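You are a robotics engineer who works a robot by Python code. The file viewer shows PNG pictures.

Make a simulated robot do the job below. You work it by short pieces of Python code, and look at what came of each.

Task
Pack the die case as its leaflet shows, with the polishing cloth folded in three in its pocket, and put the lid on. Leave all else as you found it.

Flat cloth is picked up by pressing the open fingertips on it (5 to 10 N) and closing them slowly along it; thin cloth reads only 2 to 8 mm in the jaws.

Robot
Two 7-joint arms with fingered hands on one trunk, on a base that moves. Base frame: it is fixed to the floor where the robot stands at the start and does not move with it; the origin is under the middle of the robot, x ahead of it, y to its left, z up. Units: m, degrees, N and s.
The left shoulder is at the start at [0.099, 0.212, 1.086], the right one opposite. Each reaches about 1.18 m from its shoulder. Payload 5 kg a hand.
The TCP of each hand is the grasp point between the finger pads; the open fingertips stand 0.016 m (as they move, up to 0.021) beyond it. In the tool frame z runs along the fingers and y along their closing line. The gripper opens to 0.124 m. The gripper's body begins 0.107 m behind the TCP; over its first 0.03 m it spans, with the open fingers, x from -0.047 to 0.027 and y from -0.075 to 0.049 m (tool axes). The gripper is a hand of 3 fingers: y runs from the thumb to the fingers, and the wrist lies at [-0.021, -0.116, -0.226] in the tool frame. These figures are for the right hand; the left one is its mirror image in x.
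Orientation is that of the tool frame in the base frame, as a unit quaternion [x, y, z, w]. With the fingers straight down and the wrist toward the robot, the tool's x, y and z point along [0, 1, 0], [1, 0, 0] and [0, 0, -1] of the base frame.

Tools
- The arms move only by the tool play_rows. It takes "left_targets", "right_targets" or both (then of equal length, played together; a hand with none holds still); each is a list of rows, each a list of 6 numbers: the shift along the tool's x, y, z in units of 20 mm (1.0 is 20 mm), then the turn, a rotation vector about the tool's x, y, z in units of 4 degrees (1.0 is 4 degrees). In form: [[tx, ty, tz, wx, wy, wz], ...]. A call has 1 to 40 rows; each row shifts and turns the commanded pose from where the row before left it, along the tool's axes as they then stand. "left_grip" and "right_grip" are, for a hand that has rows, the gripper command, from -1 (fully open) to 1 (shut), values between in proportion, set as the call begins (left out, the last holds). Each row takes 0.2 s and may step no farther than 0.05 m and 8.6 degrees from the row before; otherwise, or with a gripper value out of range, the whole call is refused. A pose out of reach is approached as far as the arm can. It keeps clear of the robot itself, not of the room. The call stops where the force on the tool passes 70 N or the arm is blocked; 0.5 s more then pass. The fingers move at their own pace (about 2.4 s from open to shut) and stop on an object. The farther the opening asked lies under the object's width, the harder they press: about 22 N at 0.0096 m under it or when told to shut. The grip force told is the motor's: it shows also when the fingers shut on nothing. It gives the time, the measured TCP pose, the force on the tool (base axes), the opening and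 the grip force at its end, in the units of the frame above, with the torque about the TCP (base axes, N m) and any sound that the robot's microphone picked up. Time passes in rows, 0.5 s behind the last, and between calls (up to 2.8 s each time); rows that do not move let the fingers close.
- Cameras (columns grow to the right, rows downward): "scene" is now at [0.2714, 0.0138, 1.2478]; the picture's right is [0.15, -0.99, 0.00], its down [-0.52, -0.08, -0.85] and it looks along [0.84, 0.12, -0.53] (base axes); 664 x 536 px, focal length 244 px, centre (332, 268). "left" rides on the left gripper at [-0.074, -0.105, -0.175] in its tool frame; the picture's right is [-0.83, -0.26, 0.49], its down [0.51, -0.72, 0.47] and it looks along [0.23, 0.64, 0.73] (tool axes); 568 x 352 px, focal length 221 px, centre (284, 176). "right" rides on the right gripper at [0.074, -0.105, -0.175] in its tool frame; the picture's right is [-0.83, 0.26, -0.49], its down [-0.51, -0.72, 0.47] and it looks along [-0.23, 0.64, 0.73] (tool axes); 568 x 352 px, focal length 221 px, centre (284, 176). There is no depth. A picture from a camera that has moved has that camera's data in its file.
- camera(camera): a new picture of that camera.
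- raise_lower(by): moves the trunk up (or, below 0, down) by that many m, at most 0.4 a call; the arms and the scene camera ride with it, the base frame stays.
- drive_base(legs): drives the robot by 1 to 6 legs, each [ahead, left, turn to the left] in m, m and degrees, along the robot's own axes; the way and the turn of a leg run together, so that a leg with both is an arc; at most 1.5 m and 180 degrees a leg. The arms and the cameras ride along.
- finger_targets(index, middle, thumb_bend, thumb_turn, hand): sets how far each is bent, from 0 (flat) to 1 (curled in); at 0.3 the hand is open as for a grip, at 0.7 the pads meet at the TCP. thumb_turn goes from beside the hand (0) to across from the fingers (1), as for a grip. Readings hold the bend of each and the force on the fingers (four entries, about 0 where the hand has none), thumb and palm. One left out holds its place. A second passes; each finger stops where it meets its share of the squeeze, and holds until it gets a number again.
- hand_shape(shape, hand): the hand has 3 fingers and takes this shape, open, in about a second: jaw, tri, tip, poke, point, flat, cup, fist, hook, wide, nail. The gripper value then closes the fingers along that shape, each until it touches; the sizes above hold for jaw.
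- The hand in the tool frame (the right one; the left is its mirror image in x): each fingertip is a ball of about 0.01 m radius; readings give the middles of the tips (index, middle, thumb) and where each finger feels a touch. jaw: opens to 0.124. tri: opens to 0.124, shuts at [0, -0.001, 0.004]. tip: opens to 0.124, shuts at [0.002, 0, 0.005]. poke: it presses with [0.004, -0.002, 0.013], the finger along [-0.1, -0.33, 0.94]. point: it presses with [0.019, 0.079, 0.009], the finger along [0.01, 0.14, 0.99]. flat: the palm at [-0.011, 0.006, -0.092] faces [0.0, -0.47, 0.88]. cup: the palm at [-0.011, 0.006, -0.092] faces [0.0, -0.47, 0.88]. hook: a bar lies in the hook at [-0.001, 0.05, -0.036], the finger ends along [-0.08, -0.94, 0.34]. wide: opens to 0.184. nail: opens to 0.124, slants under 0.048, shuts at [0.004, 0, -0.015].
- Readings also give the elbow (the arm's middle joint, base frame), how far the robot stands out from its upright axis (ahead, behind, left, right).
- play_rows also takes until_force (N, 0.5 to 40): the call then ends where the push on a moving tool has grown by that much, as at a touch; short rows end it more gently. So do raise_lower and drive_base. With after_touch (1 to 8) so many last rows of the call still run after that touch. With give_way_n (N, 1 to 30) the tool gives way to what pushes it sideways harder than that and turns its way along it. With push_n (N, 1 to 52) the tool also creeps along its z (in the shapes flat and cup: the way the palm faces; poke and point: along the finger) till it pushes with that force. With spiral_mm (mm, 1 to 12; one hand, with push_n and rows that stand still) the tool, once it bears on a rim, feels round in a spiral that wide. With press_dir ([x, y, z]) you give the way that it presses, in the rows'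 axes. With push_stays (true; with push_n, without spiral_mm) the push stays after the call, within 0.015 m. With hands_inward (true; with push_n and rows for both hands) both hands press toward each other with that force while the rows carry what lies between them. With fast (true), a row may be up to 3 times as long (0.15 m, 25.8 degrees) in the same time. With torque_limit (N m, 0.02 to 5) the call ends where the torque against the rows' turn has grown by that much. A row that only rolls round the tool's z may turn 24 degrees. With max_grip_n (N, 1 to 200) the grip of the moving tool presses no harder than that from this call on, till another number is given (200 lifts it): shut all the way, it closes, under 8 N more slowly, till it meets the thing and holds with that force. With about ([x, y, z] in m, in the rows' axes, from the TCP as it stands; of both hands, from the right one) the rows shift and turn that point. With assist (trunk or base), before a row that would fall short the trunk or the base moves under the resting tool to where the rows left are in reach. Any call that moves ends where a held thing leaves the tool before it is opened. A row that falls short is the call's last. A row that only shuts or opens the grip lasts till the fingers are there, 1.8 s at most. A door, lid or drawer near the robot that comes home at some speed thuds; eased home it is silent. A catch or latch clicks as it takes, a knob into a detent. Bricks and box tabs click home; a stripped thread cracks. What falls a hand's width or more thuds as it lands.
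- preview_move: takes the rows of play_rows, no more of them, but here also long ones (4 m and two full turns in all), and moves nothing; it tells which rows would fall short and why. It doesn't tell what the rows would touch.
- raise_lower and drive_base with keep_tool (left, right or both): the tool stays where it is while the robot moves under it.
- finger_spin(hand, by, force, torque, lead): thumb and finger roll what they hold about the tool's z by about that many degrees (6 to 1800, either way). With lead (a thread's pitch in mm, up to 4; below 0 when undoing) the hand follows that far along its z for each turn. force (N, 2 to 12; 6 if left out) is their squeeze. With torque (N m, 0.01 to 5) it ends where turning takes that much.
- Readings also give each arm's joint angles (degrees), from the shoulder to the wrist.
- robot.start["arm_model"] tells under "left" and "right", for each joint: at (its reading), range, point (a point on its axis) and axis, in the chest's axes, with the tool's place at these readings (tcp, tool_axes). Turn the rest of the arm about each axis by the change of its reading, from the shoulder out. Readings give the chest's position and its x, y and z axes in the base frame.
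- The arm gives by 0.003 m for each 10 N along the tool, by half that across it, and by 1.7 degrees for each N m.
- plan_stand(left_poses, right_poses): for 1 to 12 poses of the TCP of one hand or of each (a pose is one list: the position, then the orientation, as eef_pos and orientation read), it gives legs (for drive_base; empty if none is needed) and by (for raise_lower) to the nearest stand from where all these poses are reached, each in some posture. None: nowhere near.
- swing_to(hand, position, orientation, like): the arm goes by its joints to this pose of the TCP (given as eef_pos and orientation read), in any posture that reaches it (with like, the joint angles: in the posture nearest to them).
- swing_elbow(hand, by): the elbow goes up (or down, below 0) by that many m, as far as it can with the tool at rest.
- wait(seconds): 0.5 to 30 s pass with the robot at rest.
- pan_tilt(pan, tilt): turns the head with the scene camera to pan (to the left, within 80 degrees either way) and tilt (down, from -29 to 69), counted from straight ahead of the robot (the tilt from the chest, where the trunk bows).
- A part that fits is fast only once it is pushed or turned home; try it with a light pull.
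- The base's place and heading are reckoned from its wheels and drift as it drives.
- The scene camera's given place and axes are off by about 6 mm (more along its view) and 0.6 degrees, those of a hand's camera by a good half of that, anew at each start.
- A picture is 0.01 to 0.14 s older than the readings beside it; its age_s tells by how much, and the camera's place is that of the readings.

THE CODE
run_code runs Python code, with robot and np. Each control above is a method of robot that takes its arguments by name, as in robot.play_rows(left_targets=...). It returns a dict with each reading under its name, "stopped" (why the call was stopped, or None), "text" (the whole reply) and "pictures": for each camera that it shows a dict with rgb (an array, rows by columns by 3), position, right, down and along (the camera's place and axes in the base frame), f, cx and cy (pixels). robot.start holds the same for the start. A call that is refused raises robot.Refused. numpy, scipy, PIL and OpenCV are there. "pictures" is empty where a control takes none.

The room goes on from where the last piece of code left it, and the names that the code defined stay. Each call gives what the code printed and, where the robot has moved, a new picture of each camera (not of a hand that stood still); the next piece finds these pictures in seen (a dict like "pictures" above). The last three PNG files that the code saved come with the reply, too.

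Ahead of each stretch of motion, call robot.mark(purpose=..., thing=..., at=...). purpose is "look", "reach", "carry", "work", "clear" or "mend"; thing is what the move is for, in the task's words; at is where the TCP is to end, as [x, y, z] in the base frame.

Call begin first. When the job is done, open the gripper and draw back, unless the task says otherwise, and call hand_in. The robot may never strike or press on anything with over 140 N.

Request:
begin()

```text
The code runs in /workdir/runs/start0.
clock: 0.0
left_eef_pos: [0.756, 0.3685, 1.0358]
left_orientation: [0.707, 0.707, 0.0, -0.001]
left_ft_force: [-0.4, -0.7, 0.1]
left_moment: [0.02, 0.02, 0.02]
left_gripper_width: 0.1236
left_grip_force: 0.1
left_shape: jaw
left_bend: [0.3, 0.3, 0.3, 0.97]
left_finger forces: [0.1, 0.0, 0.0, 0.1, 0.0, 0.0]
left_fingertips: [[-0.0092, 0.0714, 0.0041], [0.0164, 0.0708, 0.005], [0.0, -0.0716, 0.0022]]
left_joint angles: [90.0, 39.4, -9.2, 108.7, 45.2, -114.6, 20.6]
left_elbow: [0.4198, 0.5139, 0.8942]
right_eef_pos: [0.5786, -0.3153, 1.1257]
right_orientation: [0.707, 0.707, 0.0, 0.0]
right_ft_force: [0.0, -0.5, -0.1]
right_moment: [-0.04, 0.0, 0.03]
right_gripper_width: 0.1235
right_grip_force: 0.0
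right_shape: jaw
right_bend: [0.3, 0.3, 0.3, 0.97]
right_finger forces: [0.1, 0.0, 0.0, 0.0, 0.1, 0.1]
right_fingertips: [[0.0088, 0.0706, 0.0038], [-0.0159, 0.0723, 0.0054], [0.0003, -0.0718, 0.0012]]
right_joint angles: [38.1, 119.4, 23.1, 128.3, 100.4, -63.6, 50.5]
right_elbow: [0.1234, -0.6206, 1.3356]
trunk travel left (down, up): [-0.275, 0.288]
robot x, y, heading: [-0.0013, 0.0001, -0.2]
stands out: [0.851, 0.297, 0.603, 0.718]
chest position: [0.0823, 0.0008, 1.0984]
chest axes: [[0.8074, 0.0, -0.59], [0.0, 1.0, 0.0], [0.59, 0.0, 0.8074]]
head pan, tilt: [8.4, 31.9]
at 0 s; pictures: scene, right, left
```

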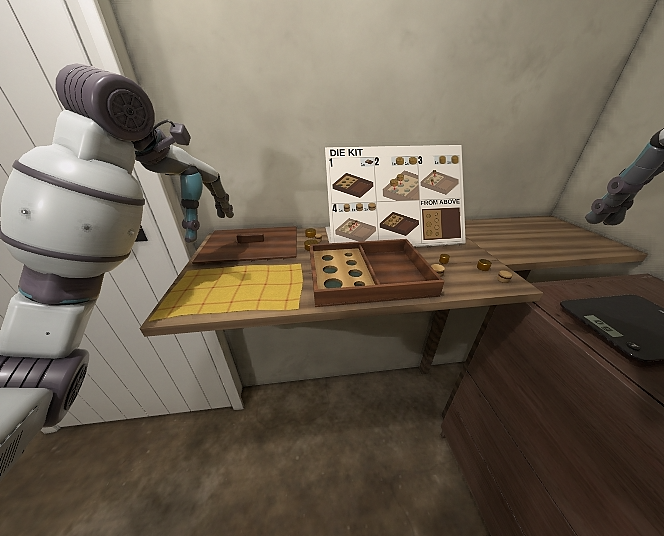

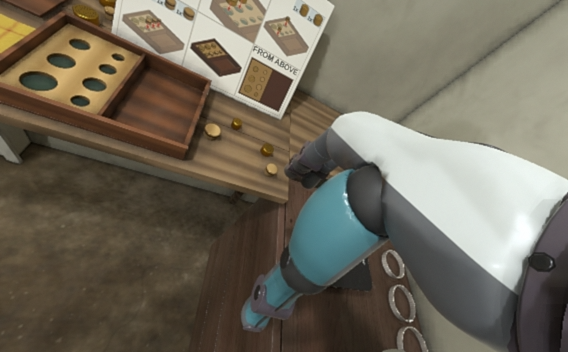

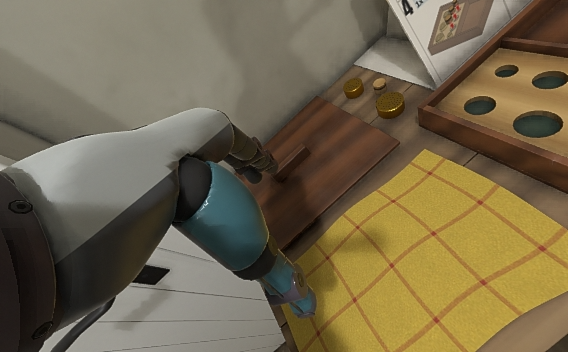

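```python
from PIL import Image
import cv2, json
P=robot.start['pictures']
for k,v in P.items():
    print(k,{a:b for a,b in v.items() if a!='rgb'})
def crop(img,box,s,name):
    im=Image.fromarray(img).crop(box)
    im=im.resize((im.width*s,im.height*s),Image.LANCZOS); im.save(name)
crop(P['scene']['rgb'],(315,135,485,255),7,'a.png')
crop(P['scene']['rgb'],(130,210,560,345),3,'b.png')
crop(P['right']['rgb'],(0,0,350,220),4,'c.png')
print(robot.start['arm_model'])
print(robot.start.keys())
```

```text
scene {'position': array([0.2714, 0.0138, 1.2478]), 'right': array([ 0.1452, -0.9894,  0.    ]), 'down': array([-0.5234, -0.0768, -0.8486]), 'along': array([ 0.8396,  0.1232, -0.529 ]), 'f': 243.8, 'cx': 332.0, 'cy': 268.0, 'age_s': 0.032}
right {'position': array([ 0.4718, -0.2412,  1.2999]), 'right': array([ 0.2614, -0.83  ,  0.4928]), 'down': array([-0.7215, -0.5071, -0.4714]), 'along': array([ 0.6411, -0.2324, -0.7314]), 'f': 221.1, 'cx': 284.0, 'cy': 176.0, 'age_s': 0.027}
left {'position': array([0.6512, 0.2949, 1.2098]), 'right': array([-0.2589, -0.8303, -0.4934]), 'down': array([-0.7218,  0.5058, -0.4725]), 'along': array([ 0.6418,  0.2338, -0.7303]), 'f': 221.1, 'cx': 284.0, 'cy': 176.0, 'age_s': 0.039}
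{'left': {'at': [90.01, 39.39, -9.23, 108.69, 45.23, -114.58, 20.62], 'range': [[-66.0, 170.0], [-23.0, 147.0], [-147.0, 147.0], [2.0, 144.0], [-164.0, 164.0], [-115.0, 115.0], [-172.0, 172.0]], 'point': [[0.02, 0.1279, 0.0], [0.02, 0.2117, 0.0], [0.1309, 0.3028, 0.0], [0.3934, 0.5108, 0.0355], [0.3994, 0.4857, 0.179], [0.3539, 0.3894, 0.4598], [0.4066, 0.3894, 0.4439]], 'axis': [[0.0, -1.0, 0.0], [-0.0002, 0.0, 1.0], [-0.7729, -0.6346, -0.0002], [0.6264, -0.7629, -0.1602], [0.1515, 0.3207, -0.935], [-0.1016, -0.9358, -0.3375], [-0.9571, -0.0005, 0.2896]], 'slides': [False, False, False, False, False, False, False], 'tcp': [0.5805, 0.3682, 0.346], 'tool_axes': [[-0.0004, 1.0, 0.0005], [0.8073, 0.0, 0.5901], [0.5901, 0.0006, -0.8073]]}, 'right': {'at': [38.07, 119.45, 23.1, 128.28, 100.38, -63.58, 50.48], 'range': [[-66.0, 170.0], [-23.0, 147.0], [-147.0, 147.0], [2.0, 144.0], [-164.0, 164.0], [-115.0, 115.0], [-172.0, 172.0]], 'point': [[0.02, -0.128, 0.0], [0.02, -0.2117, 0.0], [-0.0235, -0.3367, 0.0555], [-0.1066, -0.6214, 0.2152], [-0.0202, -0.544, 0.3036], [0.1572, -0.3366, 0.4287], [0.2098, -0.3366, 0.4128]], 'axis': [[0.0, -1.0, 0.0], [-0.7872, 0.0, -0.6167], [-0.3032, -0.8708, 0.387], [-0.8028, 0.4522, 0.3886], [0.5909, 0.6908, 0.4166], [0.2234, -0.6363, 0.7384], [0.9572, 0.0, -0.2896]], 'slides': [False, False, False, False, False, False, False], 'tcp': [0.3838, -0.3152, 0.315], 'tool_axes': [[0.0, 1.0, 0.0001], [0.8073, -0.0001, 0.5902], [0.5902, 0.0, -0.8073]]}}
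dict_keys(['stopped', 'text', 'clock', 'left_eef_pos', 'left_orientation', 'left_ft_force', 'left_moment', 'left_gripper_width', 'left_grip_force', 'left_shape', 'left_bend', 'left_finger forces', 'left_fingertips', 'left_joint angles', 'left_elbow', 'right_eef_pos', 'right_orientation', 'right_ft_force', 'right_moment', 'right_gripper_width', 'right_grip_force', 'right_shape', 'right_bend', 'right_finger forces', 'right_fingertips', 'right_joint angles', 'right_elbow', 'trunk travel left (down, up)', 'robot x, y, heading', 'stands out', 'chest position', 'chest axes', 'head pan, tilt', 'pictures', 'arm_model'])
at 0 s; pictures: a.png, b.png, c.png
```

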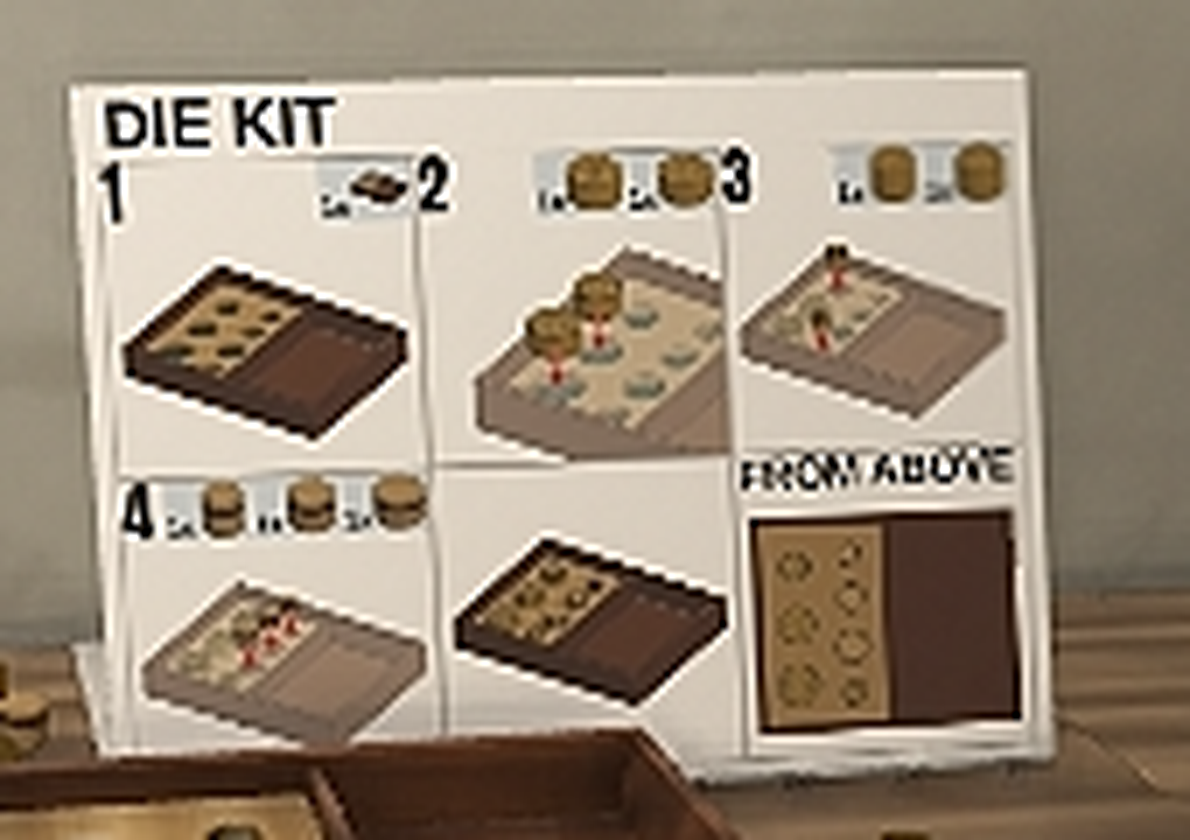

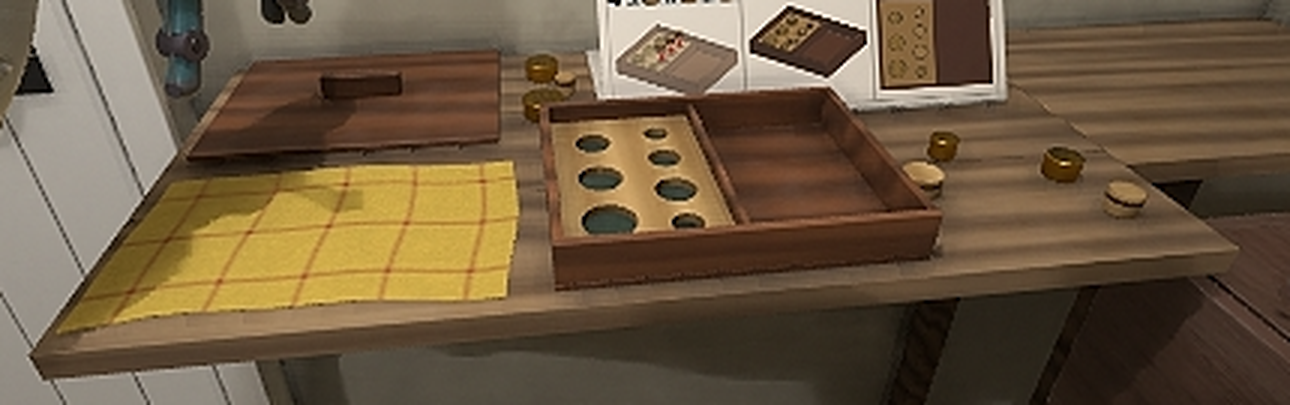

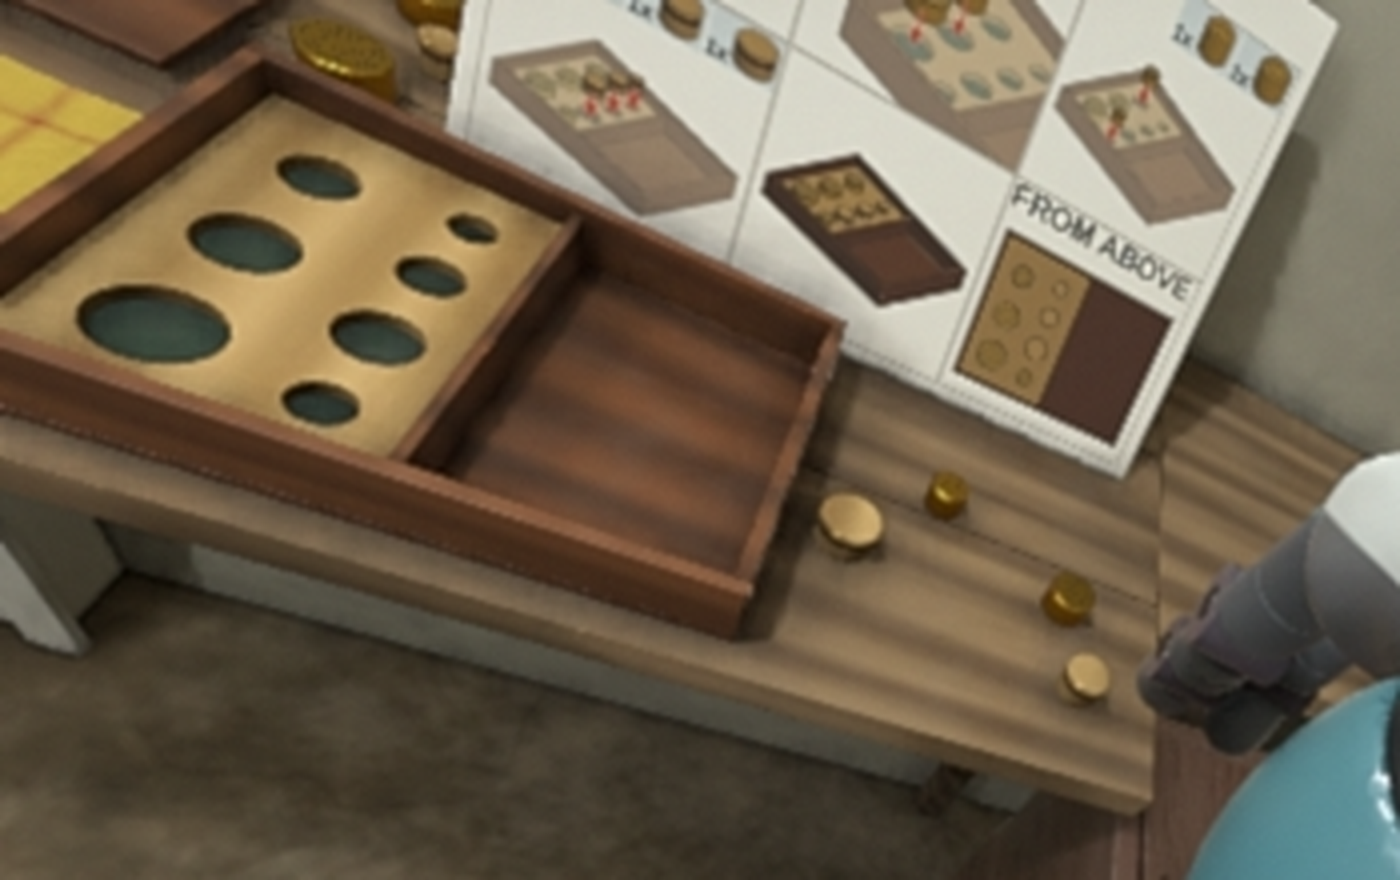

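```python
def avgpic(cam,n=8):
    ims=[];
    for i in range(n):
        r=robot.camera(camera=cam); p=r['pictures'][cam]; ims.append(p['rgb'].astype(np.float32))
    p=dict(p); p['rgb']=np.clip(np.mean(ims,0),0,255).astype(np.uint8); return p
S0=avgpic('scene');L0=avgpic('left');R0=avgpic('right')
crop(L0['rgb'],(250,0,568,200),4,'a.png')
crop(R0['rgb'],(60,0,340,130),5,'b.png')
crop(S0['rgb'],(290,215,530,315),6,'c.png')
```

```text
at 0 s; pictures: a.png, b.png, c.png
```

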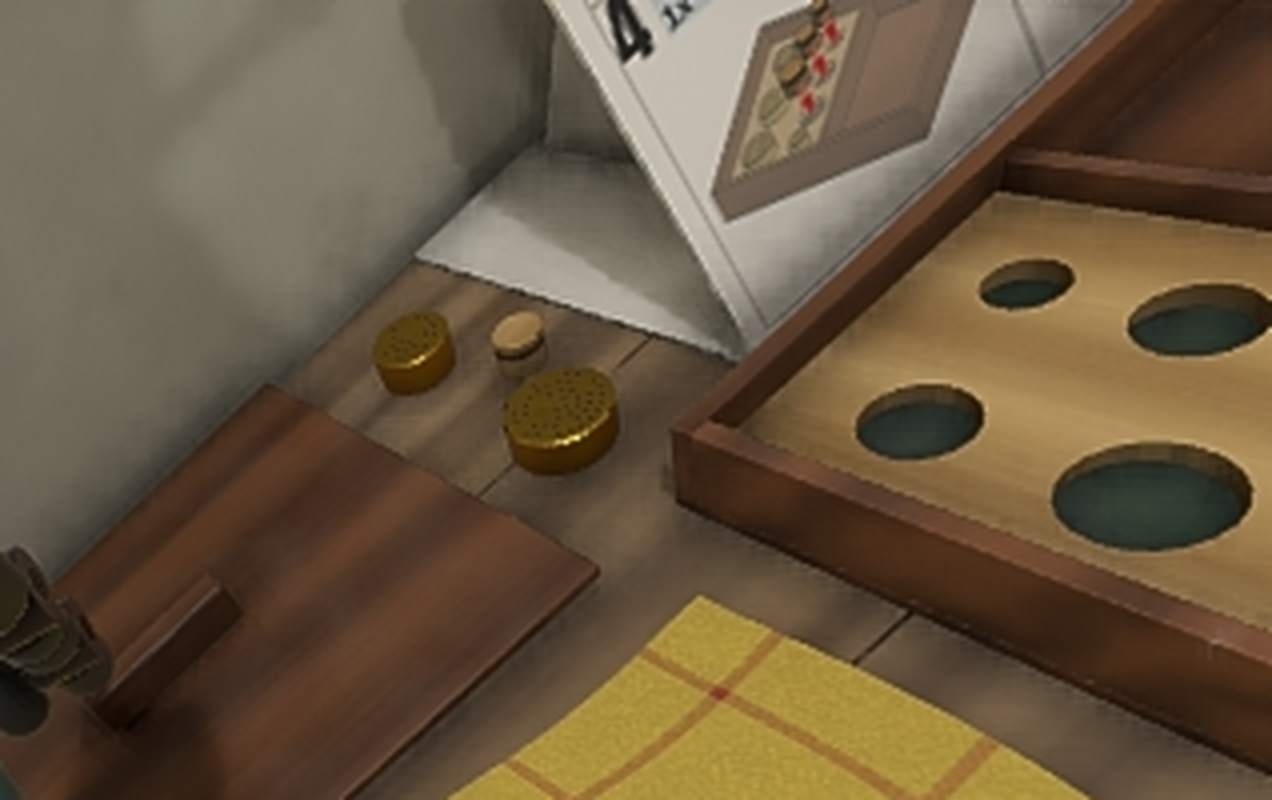

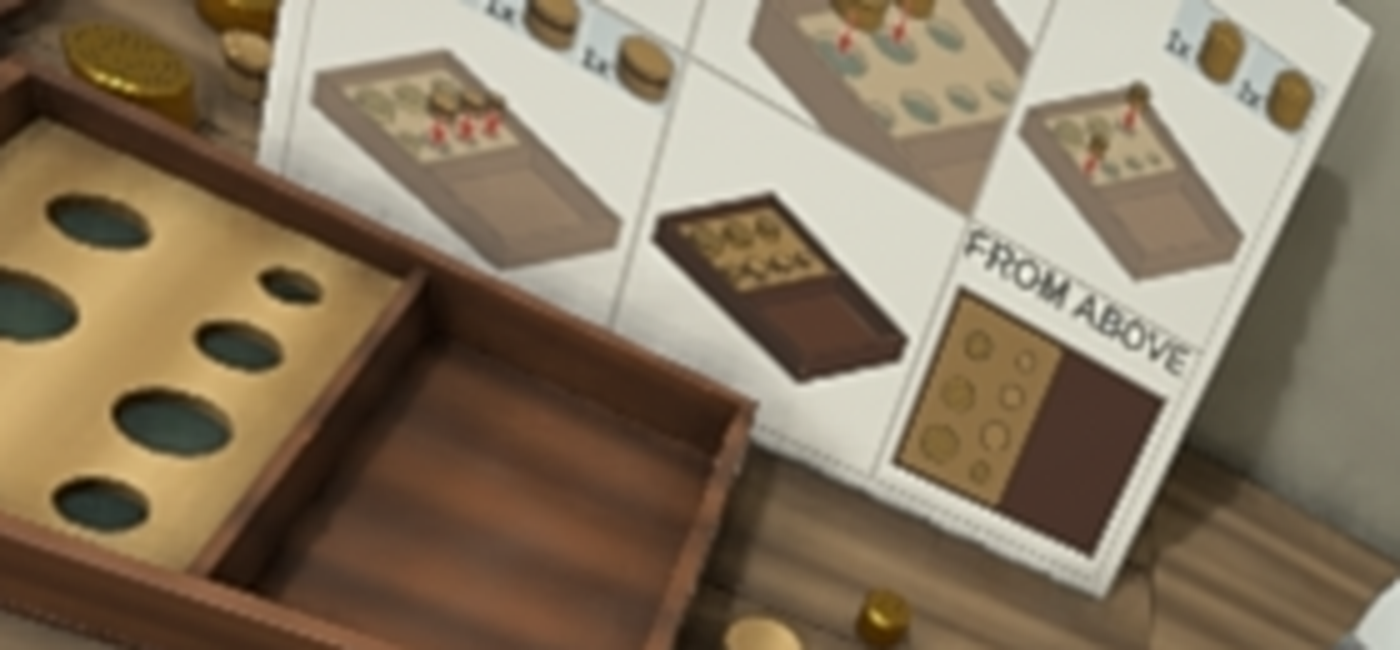

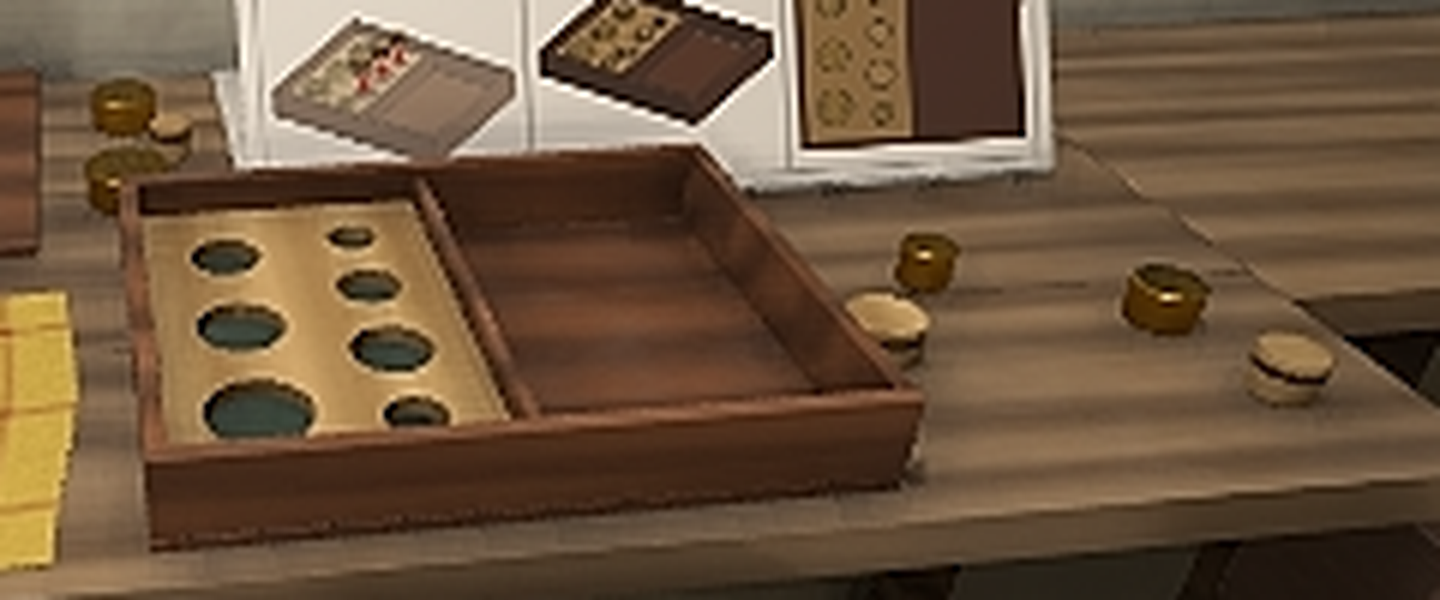

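```python
def ray(p,u,v):
    d=np.array(p['along'])+np.array(p['right'])*(u-p['cx'])/p['f']+np.array(p['down'])*(v-p['cy'])/p['f']
    return np.array(p['position'],float),d/np.linalg.norm(d)
def onz(p,u,v,z):
    o,d=ray(p,u,v); return o+d*(z-o[2])/d[2]
def tri(obs):
    A=np.zeros((3,3));b=np.zeros(3)
    for p,u,v in obs:
        o,d=ray(p,u,v);M=np.eye(3)-np.outer(d,d);A+=M;b+=M@o
    X=np.linalg.solve(A,b)
    res=[]
    for p,u,v in obs:
        o,d=ray(p,u,v);w=X-o;res.append(np.linalg.norm(w-d*(w@d)))
    return X.round(4),np.round(res,4)
def proj(p,X):
    w=np.asarray(X,float)-p['position']
    z=w@p['along']
    return np.stack([p['cx']+p['f']*(w@p['right'])/z,p['cy']+p['f']*(w@p['down'])/z],-1)
print('BL',tri([(S0,310.3,245.5),(L0,418.3,108),(R0,62.5,12)]))
print('BR',tri([(S0,406.7,239.2),(R0,210.5,80.5)]))
print('FR',tri([(S0,443.7,280.8),(R0,187,147.5)]))
print('FRb',tri([(S0,290+905/6,215+485/6),(R0,735/4,637/4)]))
print('table FR',tri([(S0,130+1238/3,210+250/3),(R0,1150/4,795/4)]))
print('hole L3',tri([(S0,290+226/6,215+257/6),(L0,250+920/4,421/4),(R0,318/4,177/4)]))
print('hole L2',tri([(S0,290+241/6,215+326/6),(L0,250+1152/4,495/4),(R0,245/4,242/4)]))
print('hole R4',tri([(S0,290+351/6,215+236/6),(L0,250+1027/4,284/4),(R0,472/4,228/4)]))
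print('cloth BR',tri([(S0,290+67/6,215+292/6),(L0,250+700/4,596/4),(R0,140/4,120/4)]))
print('lid FR',tri([(S0,290+38/6,215+248/6),(L0,250+599/4,570/4),(R0,160/4,62/4)]))
print('bigdie',tri([(S0,290+130/6,215+163/6),(L0,250+560/4,408/4),(R0,60+128/5,55/5)]))
```

```text
BL (array([0.86  , 0.1644, 0.9403]), array([0.005 , 0.0054, 0.0089]))
BR (array([ 0.9139, -0.1052,  0.952 ]), array([0.0049, 0.0049]))
FR (array([ 0.7198, -0.1604,  0.951 ]), array([0.0045, 0.0045]))
FRb (array([ 0.7176, -0.1621,  0.9138]), array([0.0036, 0.0036]))
table FR (array([ 0.7611, -0.3884,  0.9132]), array([0.0036, 0.0036]))
hole L3 (array([0.8259, 0.109 , 0.925 ]), array([0.0041, 0.0049, 0.0082]))
hole L2 (array([0.7698, 0.0934, 0.9251]), array([0.004 , 0.0047, 0.0079]))
hole R4 (array([0.8515, 0.0558, 0.9251]), array([0.0047, 0.0044, 0.0081]))
cloth BR (array([0.8187, 0.1832, 0.9045]), array([0.0057, 0.0066, 0.0103]))
lid FR (array([0.8482, 0.2029, 0.9096]), array([0.0044, 0.0041, 0.0073]))
bigdie (array([0.9183, 0.1741, 0.9212]), array([0.0054, 0.0037, 0.0073]))
at 0 s; pictures: none, as the robot has not moved
```

```python
def ortho(p,z,xr=(0.6,1.08),yr=(-0.45,0.62),res=0.0008,grid=0.05,name=None):
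    xs=np.arange(xr[1],xr[0],-res);ys=np.arange(yr[1],yr[0],-res)
    X,Y=np.meshgrid(xs,ys,indexing='ij')
    W=np.stack([X,Y,np.full_like(X,z)],-1)
    uv=proj(p,W)-0.5
    im=cv2.remap(p['rgb'],uv[...,0].astype(np.float32),uv[...,1].astype(np.float32),cv2.INTER_CUBIC)
    im[((W-p['position'])@p['along'])<0.01]=0
    if grid:
        ov=im.copy()
        for x in np.arange(np.ceil(xr[0]/grid)*grid,xr[1],grid):
            r=int(round((xr[1]-x)/res));cv2.line(ov,(0,r),(im.shape[1],r),(0,255,255),1);cv2.putText(im,'%.2f'%x,(0,r-2),0,0.4,(255,255,255));cv2.putText(ov,'%.2f'%x,(0,r-2),0,0.4,(255,255,255))
        for y in np.arange(np.ceil(yr[0]/grid)*grid,yr[1],grid):
            c=int(round((yr[1]-y)/res));cv2.line(ov,(c,0),(c,im.shape[0]),(0,255,255),1);cv2.putText(im,'%.2f'%y,(c+2,10),0,0.4,(255,255,255));cv2.putText(ov,'%.2f'%y,(c+2,10),0,0.4,(255,255,255))
        im=cv2.addWeighted(im,0.75,ov,0.25,0)
    if name: Image.fromarray(im).save(name)
    return im
ortho(S0,0.907,name='a.png');ortho(L0,0.907,name='b.png');ortho(R0,0.907,name='c.png');
```

```text
at 0 s; pictures: a.png, b.png, c.png
```

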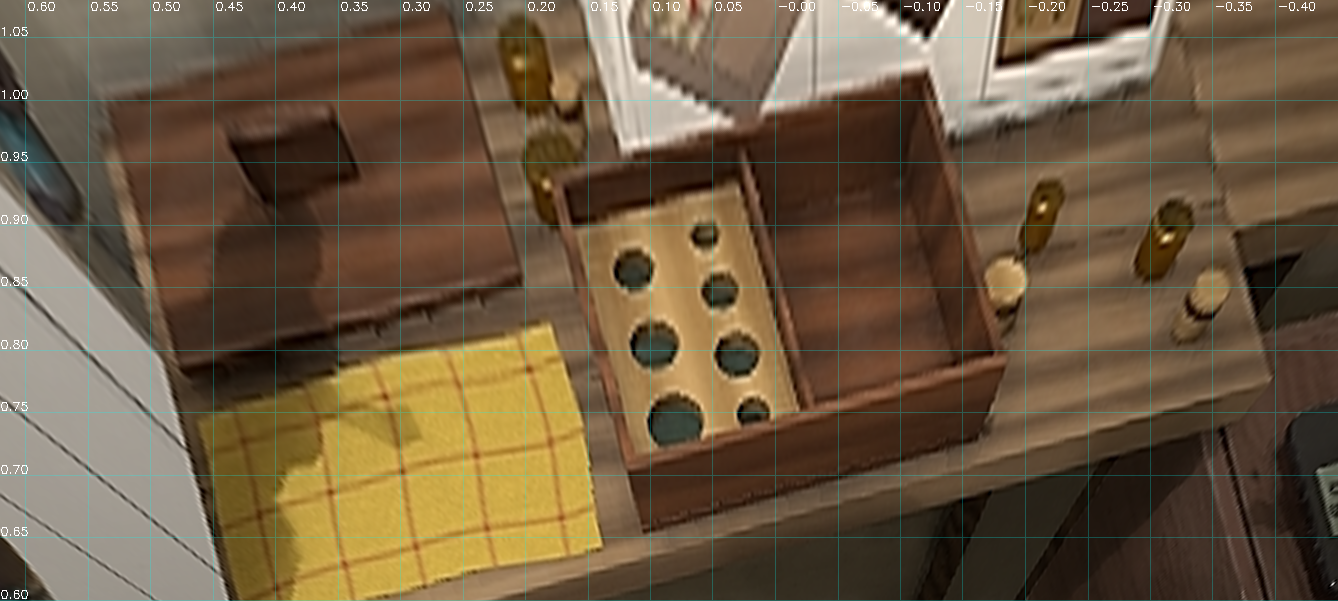

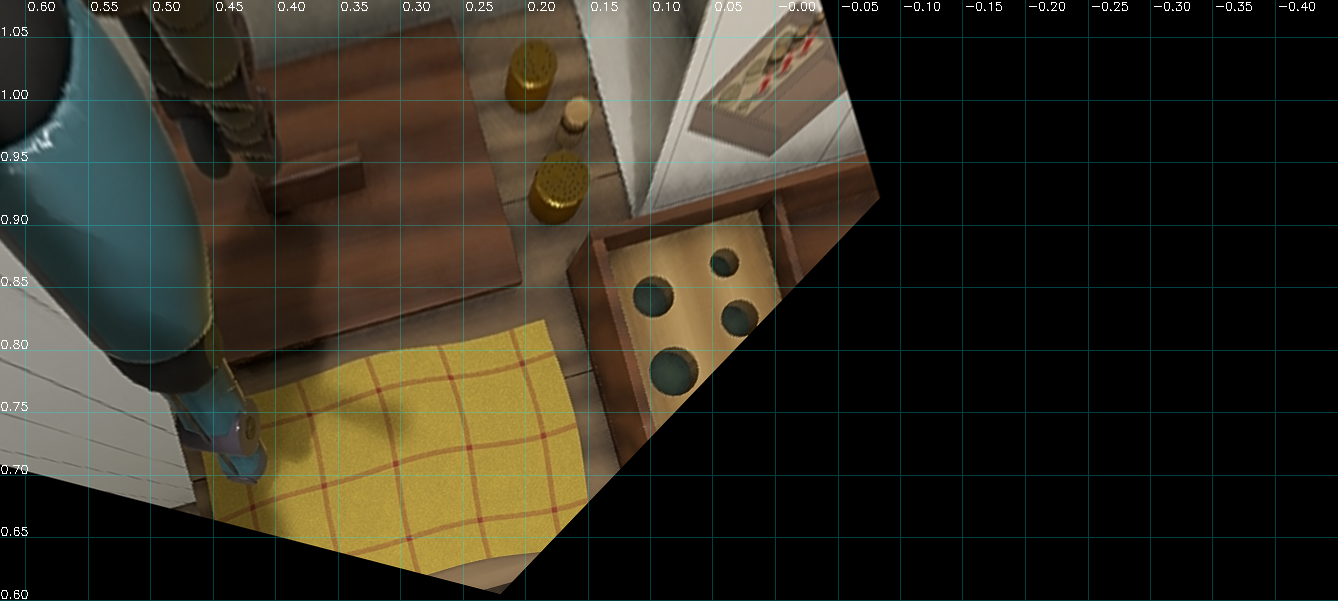

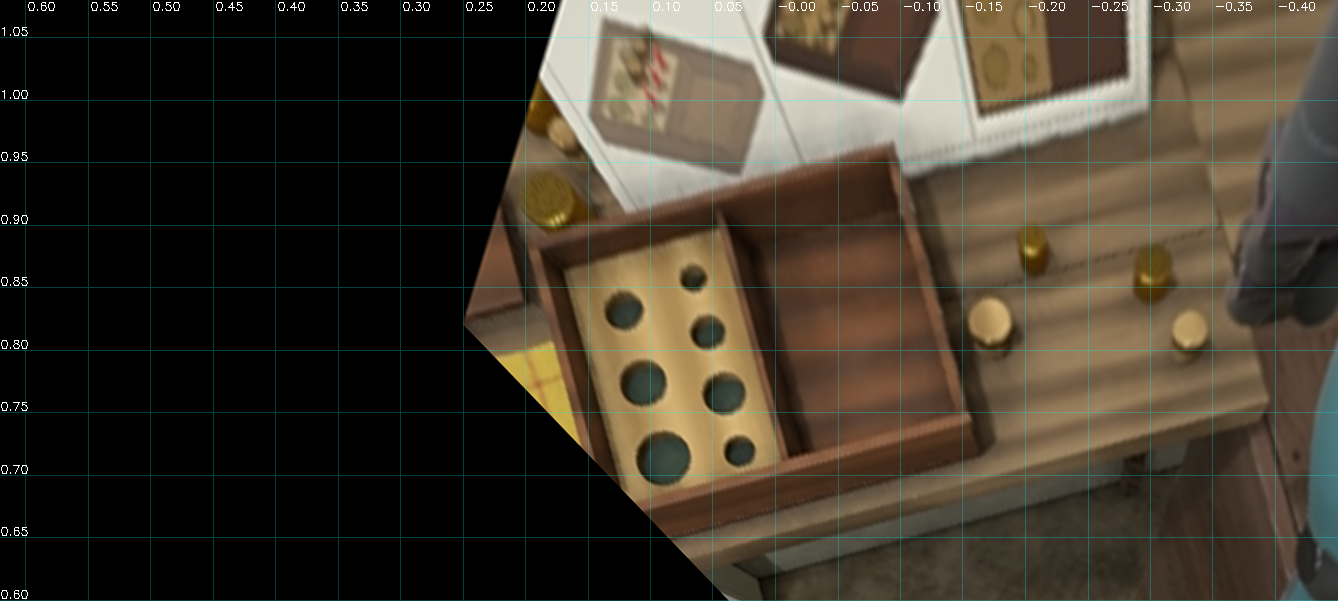

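```python
from scipy.ndimage import map_coordinates, gaussian_filter
from scipy.optimize import least_squares
from scipy.spatial.transform import Rotation as Rot
def samp(img,uv):
    uv=np.asarray(uv)
    if img.ndim==2: return map_coordinates(img,[uv[...,1]-0.5,uv[...,0]-0.5],order=3,mode='nearest')
    return np.stack([samp(img[...,c],uv) for c in range(3)],-1)
def circ(c,r,z,th): return np.stack([c[0]+r*np.cos(th),c[1]+r*np.sin(th),np.full_like(th,z)],-1)
def hole_edge(p,c,r,z,span=0.006,n=72,keep=None,iters=3,sign=1):
    g=p['rgb'][...,0].astype(float)
    th=np.linspace(0,2*np.pi,n,endpoint=False)
    if keep is not None: th=th[keep(np.degrees(th))]
    c=np.array(c[:2],float)
    for it in range(iters):
        rs=r+np.linspace(-span,span,61)
        W=np.stack([c[0]+rs[None]*np.cos(th)[:,None],c[1]+rs[None]*np.sin(th)[:,None],np.full((len(th),len(rs)),z)],-1)
        I=samp(g,proj(p,W)); D=sign*np.gradient(gaussian_filter(I,(0,2)),axis=1)
        k=D[:,3:-3].argmax(1)+3
        pts=W[np.arange(len(th)),k]
        f=lambda q:np.hypot(pts[:,0]-q[0],pts[:,1]-q[1])-q[2]
        s=least_squares(f,[c[0],c[1],r],loss='soft_l1',f_scale=0.0004)
        c=s.x[:2];r=s.x[2];span=max(span*0.7,0.003)
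    good=np.abs(s.fun)<max(0.001,2*np.median(np.abs(s.fun)))
    return c,r,proj(p,pts[good]),np.std(s.fun[good])
names=['L1','L2','L3','R1','R2','R3','R4']
init={'S':dict(L1=(290+260/6,215+412/6),L2=(290+241/6,215+326/6),L3=(290+226/6,215+257/6),R1=(290+416/6,215+412/6),R2=(290+392/6,215+348/6),R3=(290+369/6,215+285/6),R4=(290+351/6,215+236/6)),
'L':dict(L2=(250+1152/4,495/4),L3=(250+920/4,421/4),R4=(250+1027/4,284/4),R3=(250+1202/4,319/4)),
'R':dict(L1=(154/4,323/4),L2=(245/4,242/4),L3=(318/4,177/4),R1=(321/4,402/4),R2=(378/4,337/4),R3=(431/4,275/4),R4=(472/4,228/4))}
r0=dict(L1=.021,L2=.018,L3=.015,R1=.0125,R2=.0165,R3=.014,R4=.011)
PP={'S':S0,'L':L0,'R':R0}
E={}
for k in PP:
    for h,uv in init[k].items():
        keep=None
        if k=='S' and h in('L1','R1'): keep=lambda t:(t<115)|(t>265)
        c,r,uvs,sd=hole_edge(PP[k],onz(PP[k],*uv,0.927),r0[h],0.927,keep=keep)
        E[k,h]=uvs; print(k,h,c.round(4),round(2*r,4),round(sd,5),len(uvs))
```

```text
S L1 [0.7151 0.0759] 0.0424 0.00038 36
S L2 [0.7732 0.0919] 0.0365 0.00046 67
S L3 [0.8296 0.1074] 0.0307 0.00052 67
S R1 [0.7213 0.0173] 0.0247 0.00028 40
S R2 [0.7658 0.0296] 0.0337 0.00042 67
S R3 [0.8137 0.0425] 0.0276 0.00037 64
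S R4 [0.8554 0.0537] 0.0209 0.00042 60
L L2 [0.7745 0.0953] 0.0367 0.00015 72
L L3 [0.8303 0.1106] 0.0308 0.00015 72
L R4 [0.8556 0.0575] 0.0217 0.00021 72
L R3 [0.8142 0.0461] 0.0278 0.00021 65
R L1 [0.7014 0.0728] 0.0415 0.0002 72
R L2 [0.7585 0.0881] 0.0354 0.00026 72
R L3 [0.8134 0.1027] 0.0292 0.00028 70
R R1 [0.7068 0.0149] 0.0237 0.0002 72
R R2 [0.7506 0.0266] 0.0323 0.00027 72
R R3 [0.7971 0.0391] 0.0261 0.00024 72
R R4 [0.8381 0.05  ] 0.0202 0.0003 72
at 0 s; pictures: none, as the robot has not moved
```

```python
crop(S0['rgb'],(130,215,330,345),7,'a.png')
crop(L0['rgb'],(260,80,568,352),4,'b.png')
crop(S0['rgb'],(310,135,480,255),8,'c.png')
```

```text
at 0 s; pictures: a.png, b.png, c.png
```

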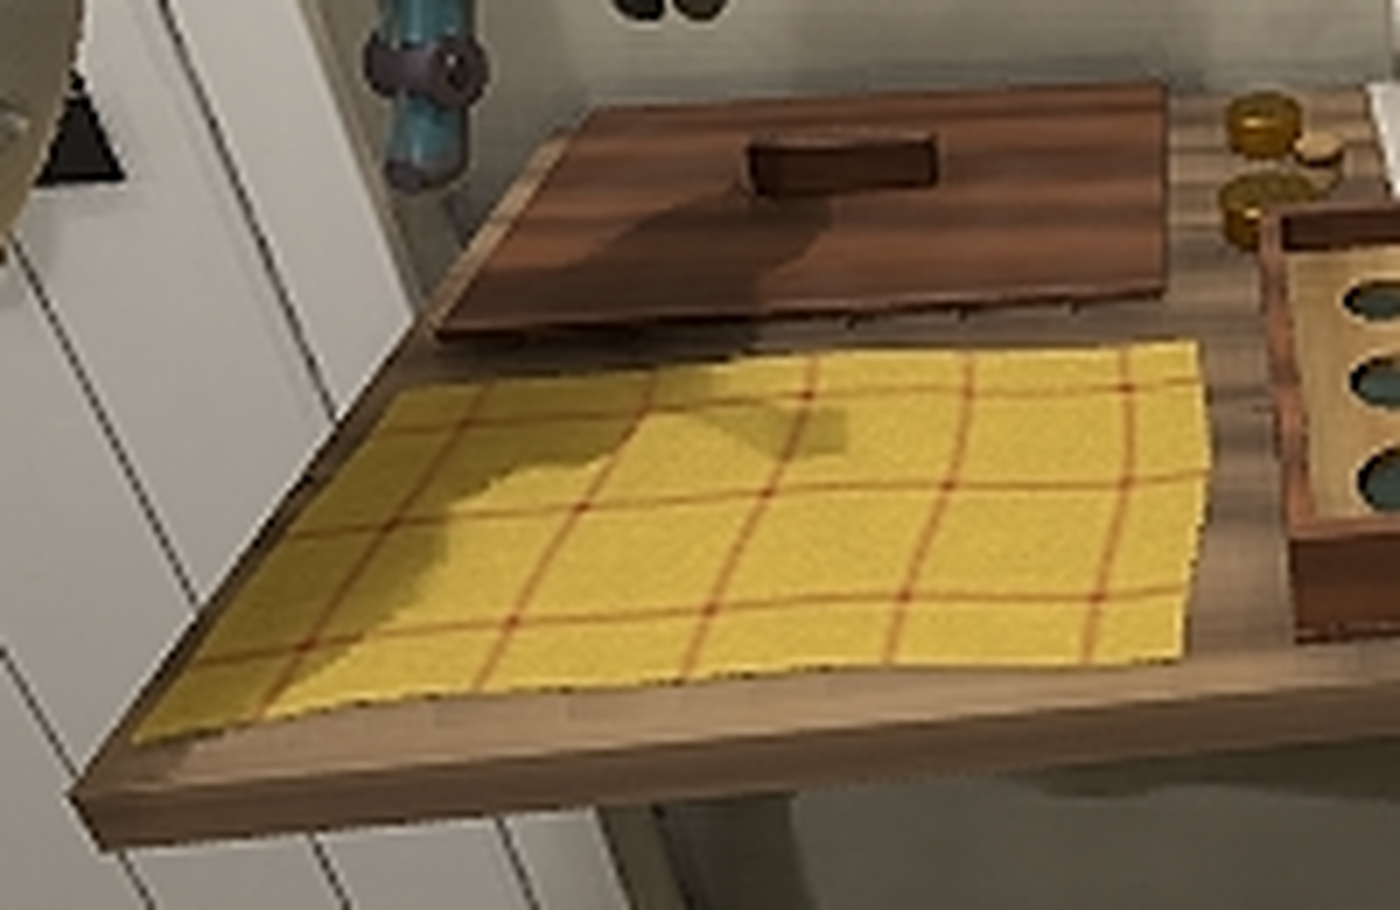

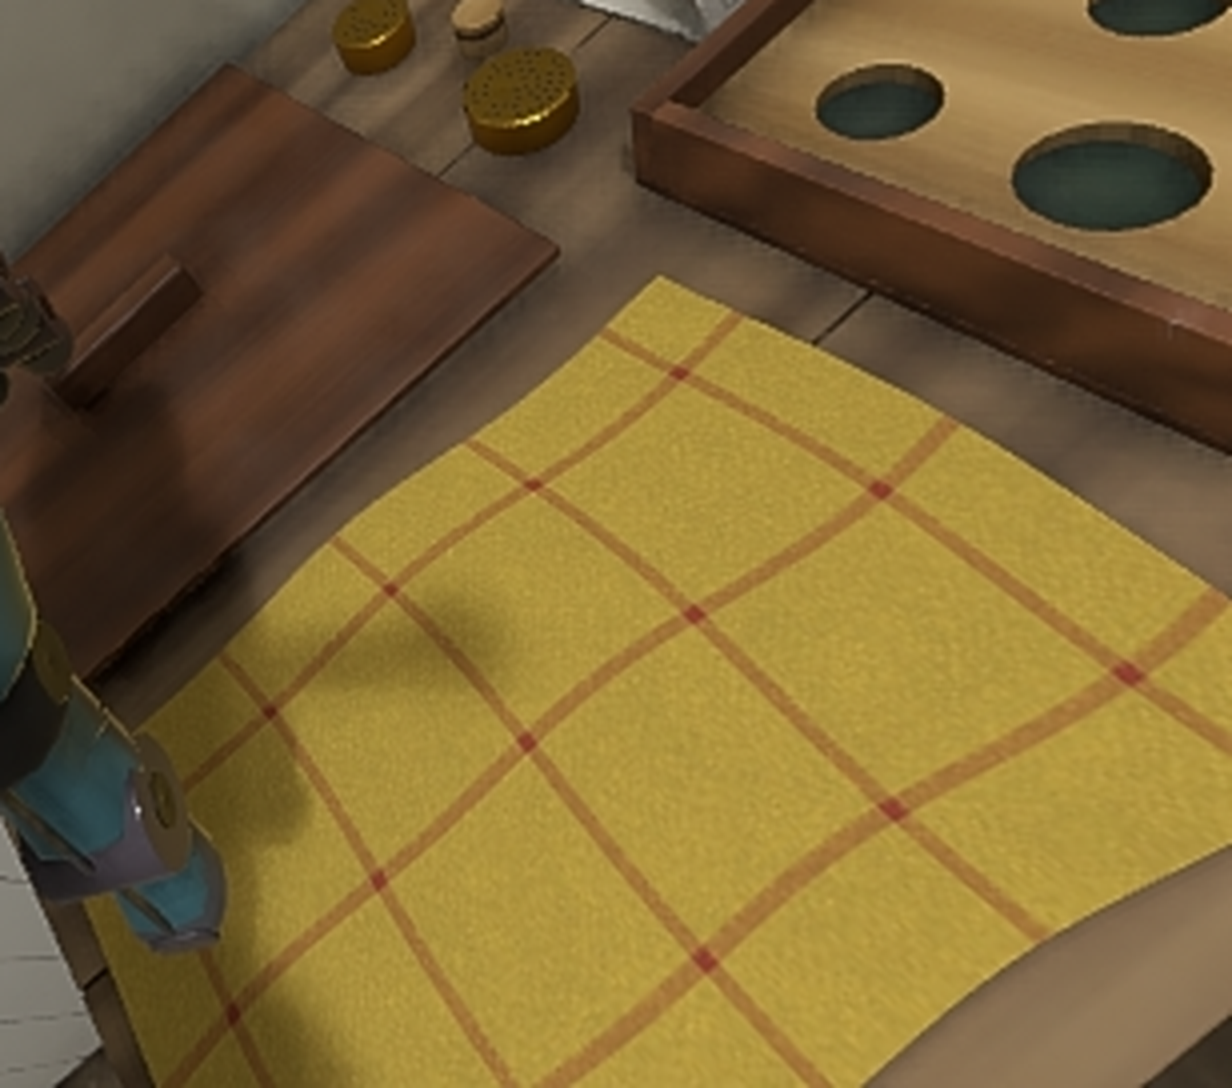

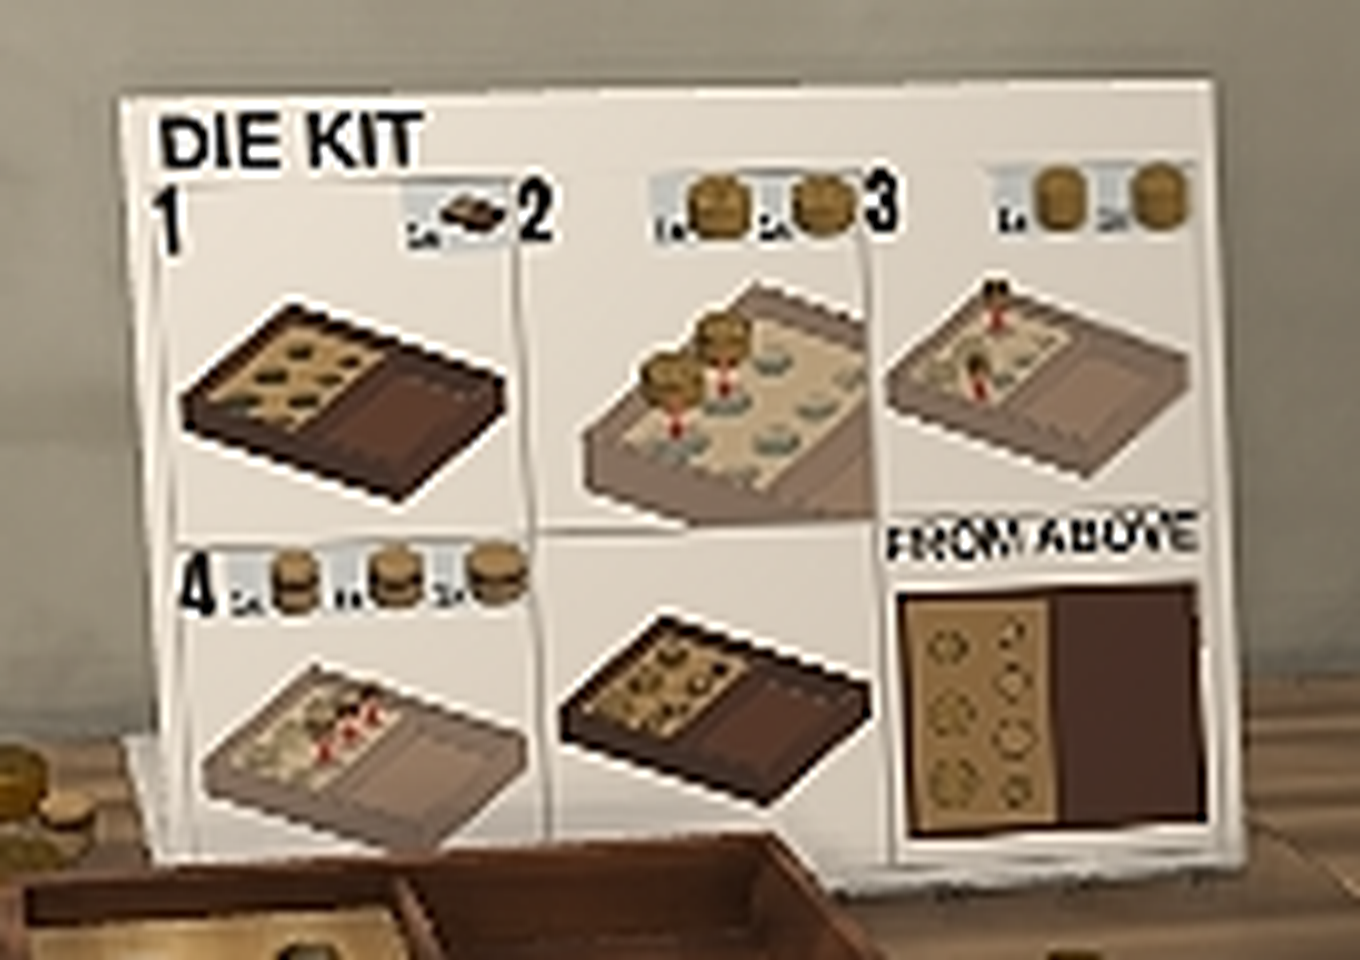

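```python
CAL={'scene':np.zeros(6),'left':np.zeros(6),'right':np.zeros(6)}
S0['cam']='scene';L0['cam']='left';R0['cam']='right'
def corr(p,e=None):
    if e is None: e=CAL[p['cam']]
    Rm=np.stack([p['right'],p['down'],p['along']],1)
    U,_,Vt=np.linalg.svd(Rm);Rm=U@Vt
    q=dict(p);q['position']=np.array(p['position'])+Rm@e[:3]
    R2=Rm@Rot.from_rotvec(e[3:]).as_matrix()
    q['right'],q['down'],q['along']=R2.T
    return q
def onz_many(p,uv,z):
    uv=np.asarray(uv,float)
    d=p['along'][None]+p['right'][None]*((uv[:,0]-p['cx'])/p['f'])[:,None]+p['down'][None]*((uv[:,1]-p['cy'])/p['f'])[:,None]
    return p['position'][None]+d*((z-p['position'][2])/d[:,2])[:,None]
sa=lambda x,y:(130+x/7,215+y/7); lb=lambda x,y:(260+x/4,80+y/4); sc=lambda x,y:(310+x/8,135+y/8); rc=lambda x,y:(x/4,y/4)
# point observations: name -> (plane key or None, [(pic,u,v)])
PTS={}
for i,(a,b) in enumerate([((1128,387),(680,374)),((968,390),(534,486)),((807,395),(391,590)),((645,411),(270,712)),((1127,484),(880,490)),((950,486),(695,614)),((768,492),(527,742)),((583,507),(379,880)),((393,524),(234,1015)),((1098,597),(1128,674)),((906,597),(893,809)),((711,610),(705,961))]):
    PTS['g%d'%i]=('cloth',[('S',*sa(*a)),('L',*lb(*b))])
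PTS['clBR']=('cloth',[('S',*sa(1198,341)),('L',*lb(659,275)),('R',*rc(141,120))])
PTS['lidFR']=('lid',[('S',*sa(1166,290)),('L',*lb(559,247)),('R',*rc(160,60))])
PTS['lidBR']=('lid',[('S',*sa(1166,83)),('L',*lb(229,63))])
PTS['BL']=('rim',[('S',310.3,245.4),('L',418.3,107.8),('R',62.5,12)])
PTS['BR']=('rim',[('S',406.7,239.2),('R',210.7,80.5)])
PTS['FR']=('rim',[('S',443.7,280.6),('R',187.5,147)])
PTS['tFR']=('table',[('S',542.7,293.0),('R',287.5,198.8)])
PTS['leafTR']=(None,[('S',*sc(1215,80)),('R',*rc(1338,22))])
PTS['leafBR']=('table',[('S',*sc(1247,872)),('R',*rc(1122,478))])
PTS['BLb']=('table',[('L',*lb(637,183))])
def runBA(PP,E,PTS,verbose=True,extra=None):
    pn=list(PTS); planes=['ins','cloth','lid','rim','table']
    z0=dict(ins=.925,cloth=.907,lid=.915,rim=.945,table=.905)
    x0=[CAL['scene'],CAL['left'],CAL['right'],[z0[k] for k in planes]]
    for h in names:
        k=[k for k in PP if (k,h) in E][0]; w=onz_many(corr(PP[k]),E[k,h],.925); x0.append([*w[:,:2].mean(0),r0[h]])
    for n in pn:
        pl,ob=PTS[n]
        x0.append(onz(corr(PP[ob[0][0]]),*ob[0][1:],z0[pl]) if pl else tri([(corr(PP[o[0]]),*o[1:]) for o in ob])[0])
    x0=np.concatenate([np.array(a,float) for a in x0])
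    def un(x):
        cal=dict(scene=x[:6],left=x[6:12],right=x[12:18]);Z=dict(zip(planes,x[18:23]))
        H=dict(zip(names,x[23:44].reshape(7,3)));X=dict(zip(pn,x[44:].reshape(-1,3)));return cal,Z,H,X
    def f(x):
        cal,Z,H,X=un(x);r=[]
        Q={k:corr(p,cal[p['cam']]) for k,p in PP.items()}
        r.append(cal['scene']/np.array([.004,.004,.007,.007,.007,.007]))
        for c in('left','right'): r.append(cal[c]/np.array([.0022,.0022,.004,.004,.004,.004]))
        for (k,h),uv in E.items():
            w=onz_many(Q[k],uv,Z['ins']);d=np.linalg.norm(w-Q[k]['position'],axis=1)
            e=(np.hypot(w[:,0]-H[h][0],w[:,1]-H[h][1])-H[h][2])/d*Q[k]['f']
            r.append(e/0.2/np.sqrt(max(len(uv)/8,1)))
        for n in pn:
            pl,ob=PTS[n]
            for k,u,v in ob: r.append((proj(Q[k],X[n])-[u,v])/(0.3 if n[0]=='g' else 0.6))
            if pl: r.append([(X[n][2]-Z[pl])/0.0004])
        r.append([(Z['cloth']-Z['table']-0.002)/0.001])
        if extra: r.append(extra(cal,Z,H,X))
        return np.concatenate(r)
    s=least_squares(f,x0,loss='soft_l1',x_scale=0.001)
    cal,Z,H,X=un(s.x)
    sd=np.sqrt(np.diag(np.linalg.inv(s.jac.T@s.jac)))
    if verbose:
        print('cost',s.cost,len(s.fun))
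        for c in cal: print(c,(cal[c][:3]*1000).round(1),np.degrees(cal[c][3:]).round(2))
        print({k:round(v,4) for k,v in Z.items()},'sd',sd[18:26].round(4))
        for h in H: print(h,H[h][:2].round(4),round(2*H[h][2],4))
        for n in X:
            if n[0]!='g': print(n,X[n].round(4))
    return cal,Z,H,X
cal,Z,H,X=runBA(PP,E,PTS)
```

```text
cost 61.188632088404745 1316
scene [-0.8  2.6 -1.1] [-0.1  -0.21  0.32]
left [ 0.7  2.1 -2. ] [-0.08  0.07  0.36]
right [ 1.7 -3.9  2.1] [0.31 0.09 0.19]
{'ins': np.float64(0.9243), 'cloth': np.float64(0.9015), 'lid': np.float64(0.9104), 'rim': np.float64(0.9409), 'table': np.float64(0.8995)} sd [0.0045 0.0046 0.0047 0.0044 0.0047 0.0033 0.0021 0.0002]
L1 [0.7122 0.0787] 0.0423
L2 [0.7704 0.0945] 0.0366
L3 [0.8266 0.1099] 0.0306
R1 [0.7177 0.0199] 0.0245
R2 [0.7622 0.032 ] 0.0332
R3 [0.81   0.0451] 0.0275
R4 [0.8516 0.0563] 0.0212
clBR [0.8218 0.1851 0.9018]
lidFR [0.8488 0.2038 0.9104]
lidBR [1.0545 0.2591 0.9105]
BL [0.8606 0.1656 0.9408]
BR [ 0.9341 -0.1033  0.9409]
FR [ 0.7329 -0.1601  0.9409]
tFR [ 0.7762 -0.3956  0.8995]
leafTR [ 1.1531 -0.2579  1.1674]
leafBR [ 1.0152 -0.2998  0.8995]
BLb [0.8632 0.1649 0.8995]
at 0 s; pictures: none, as the robot has not moved
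```

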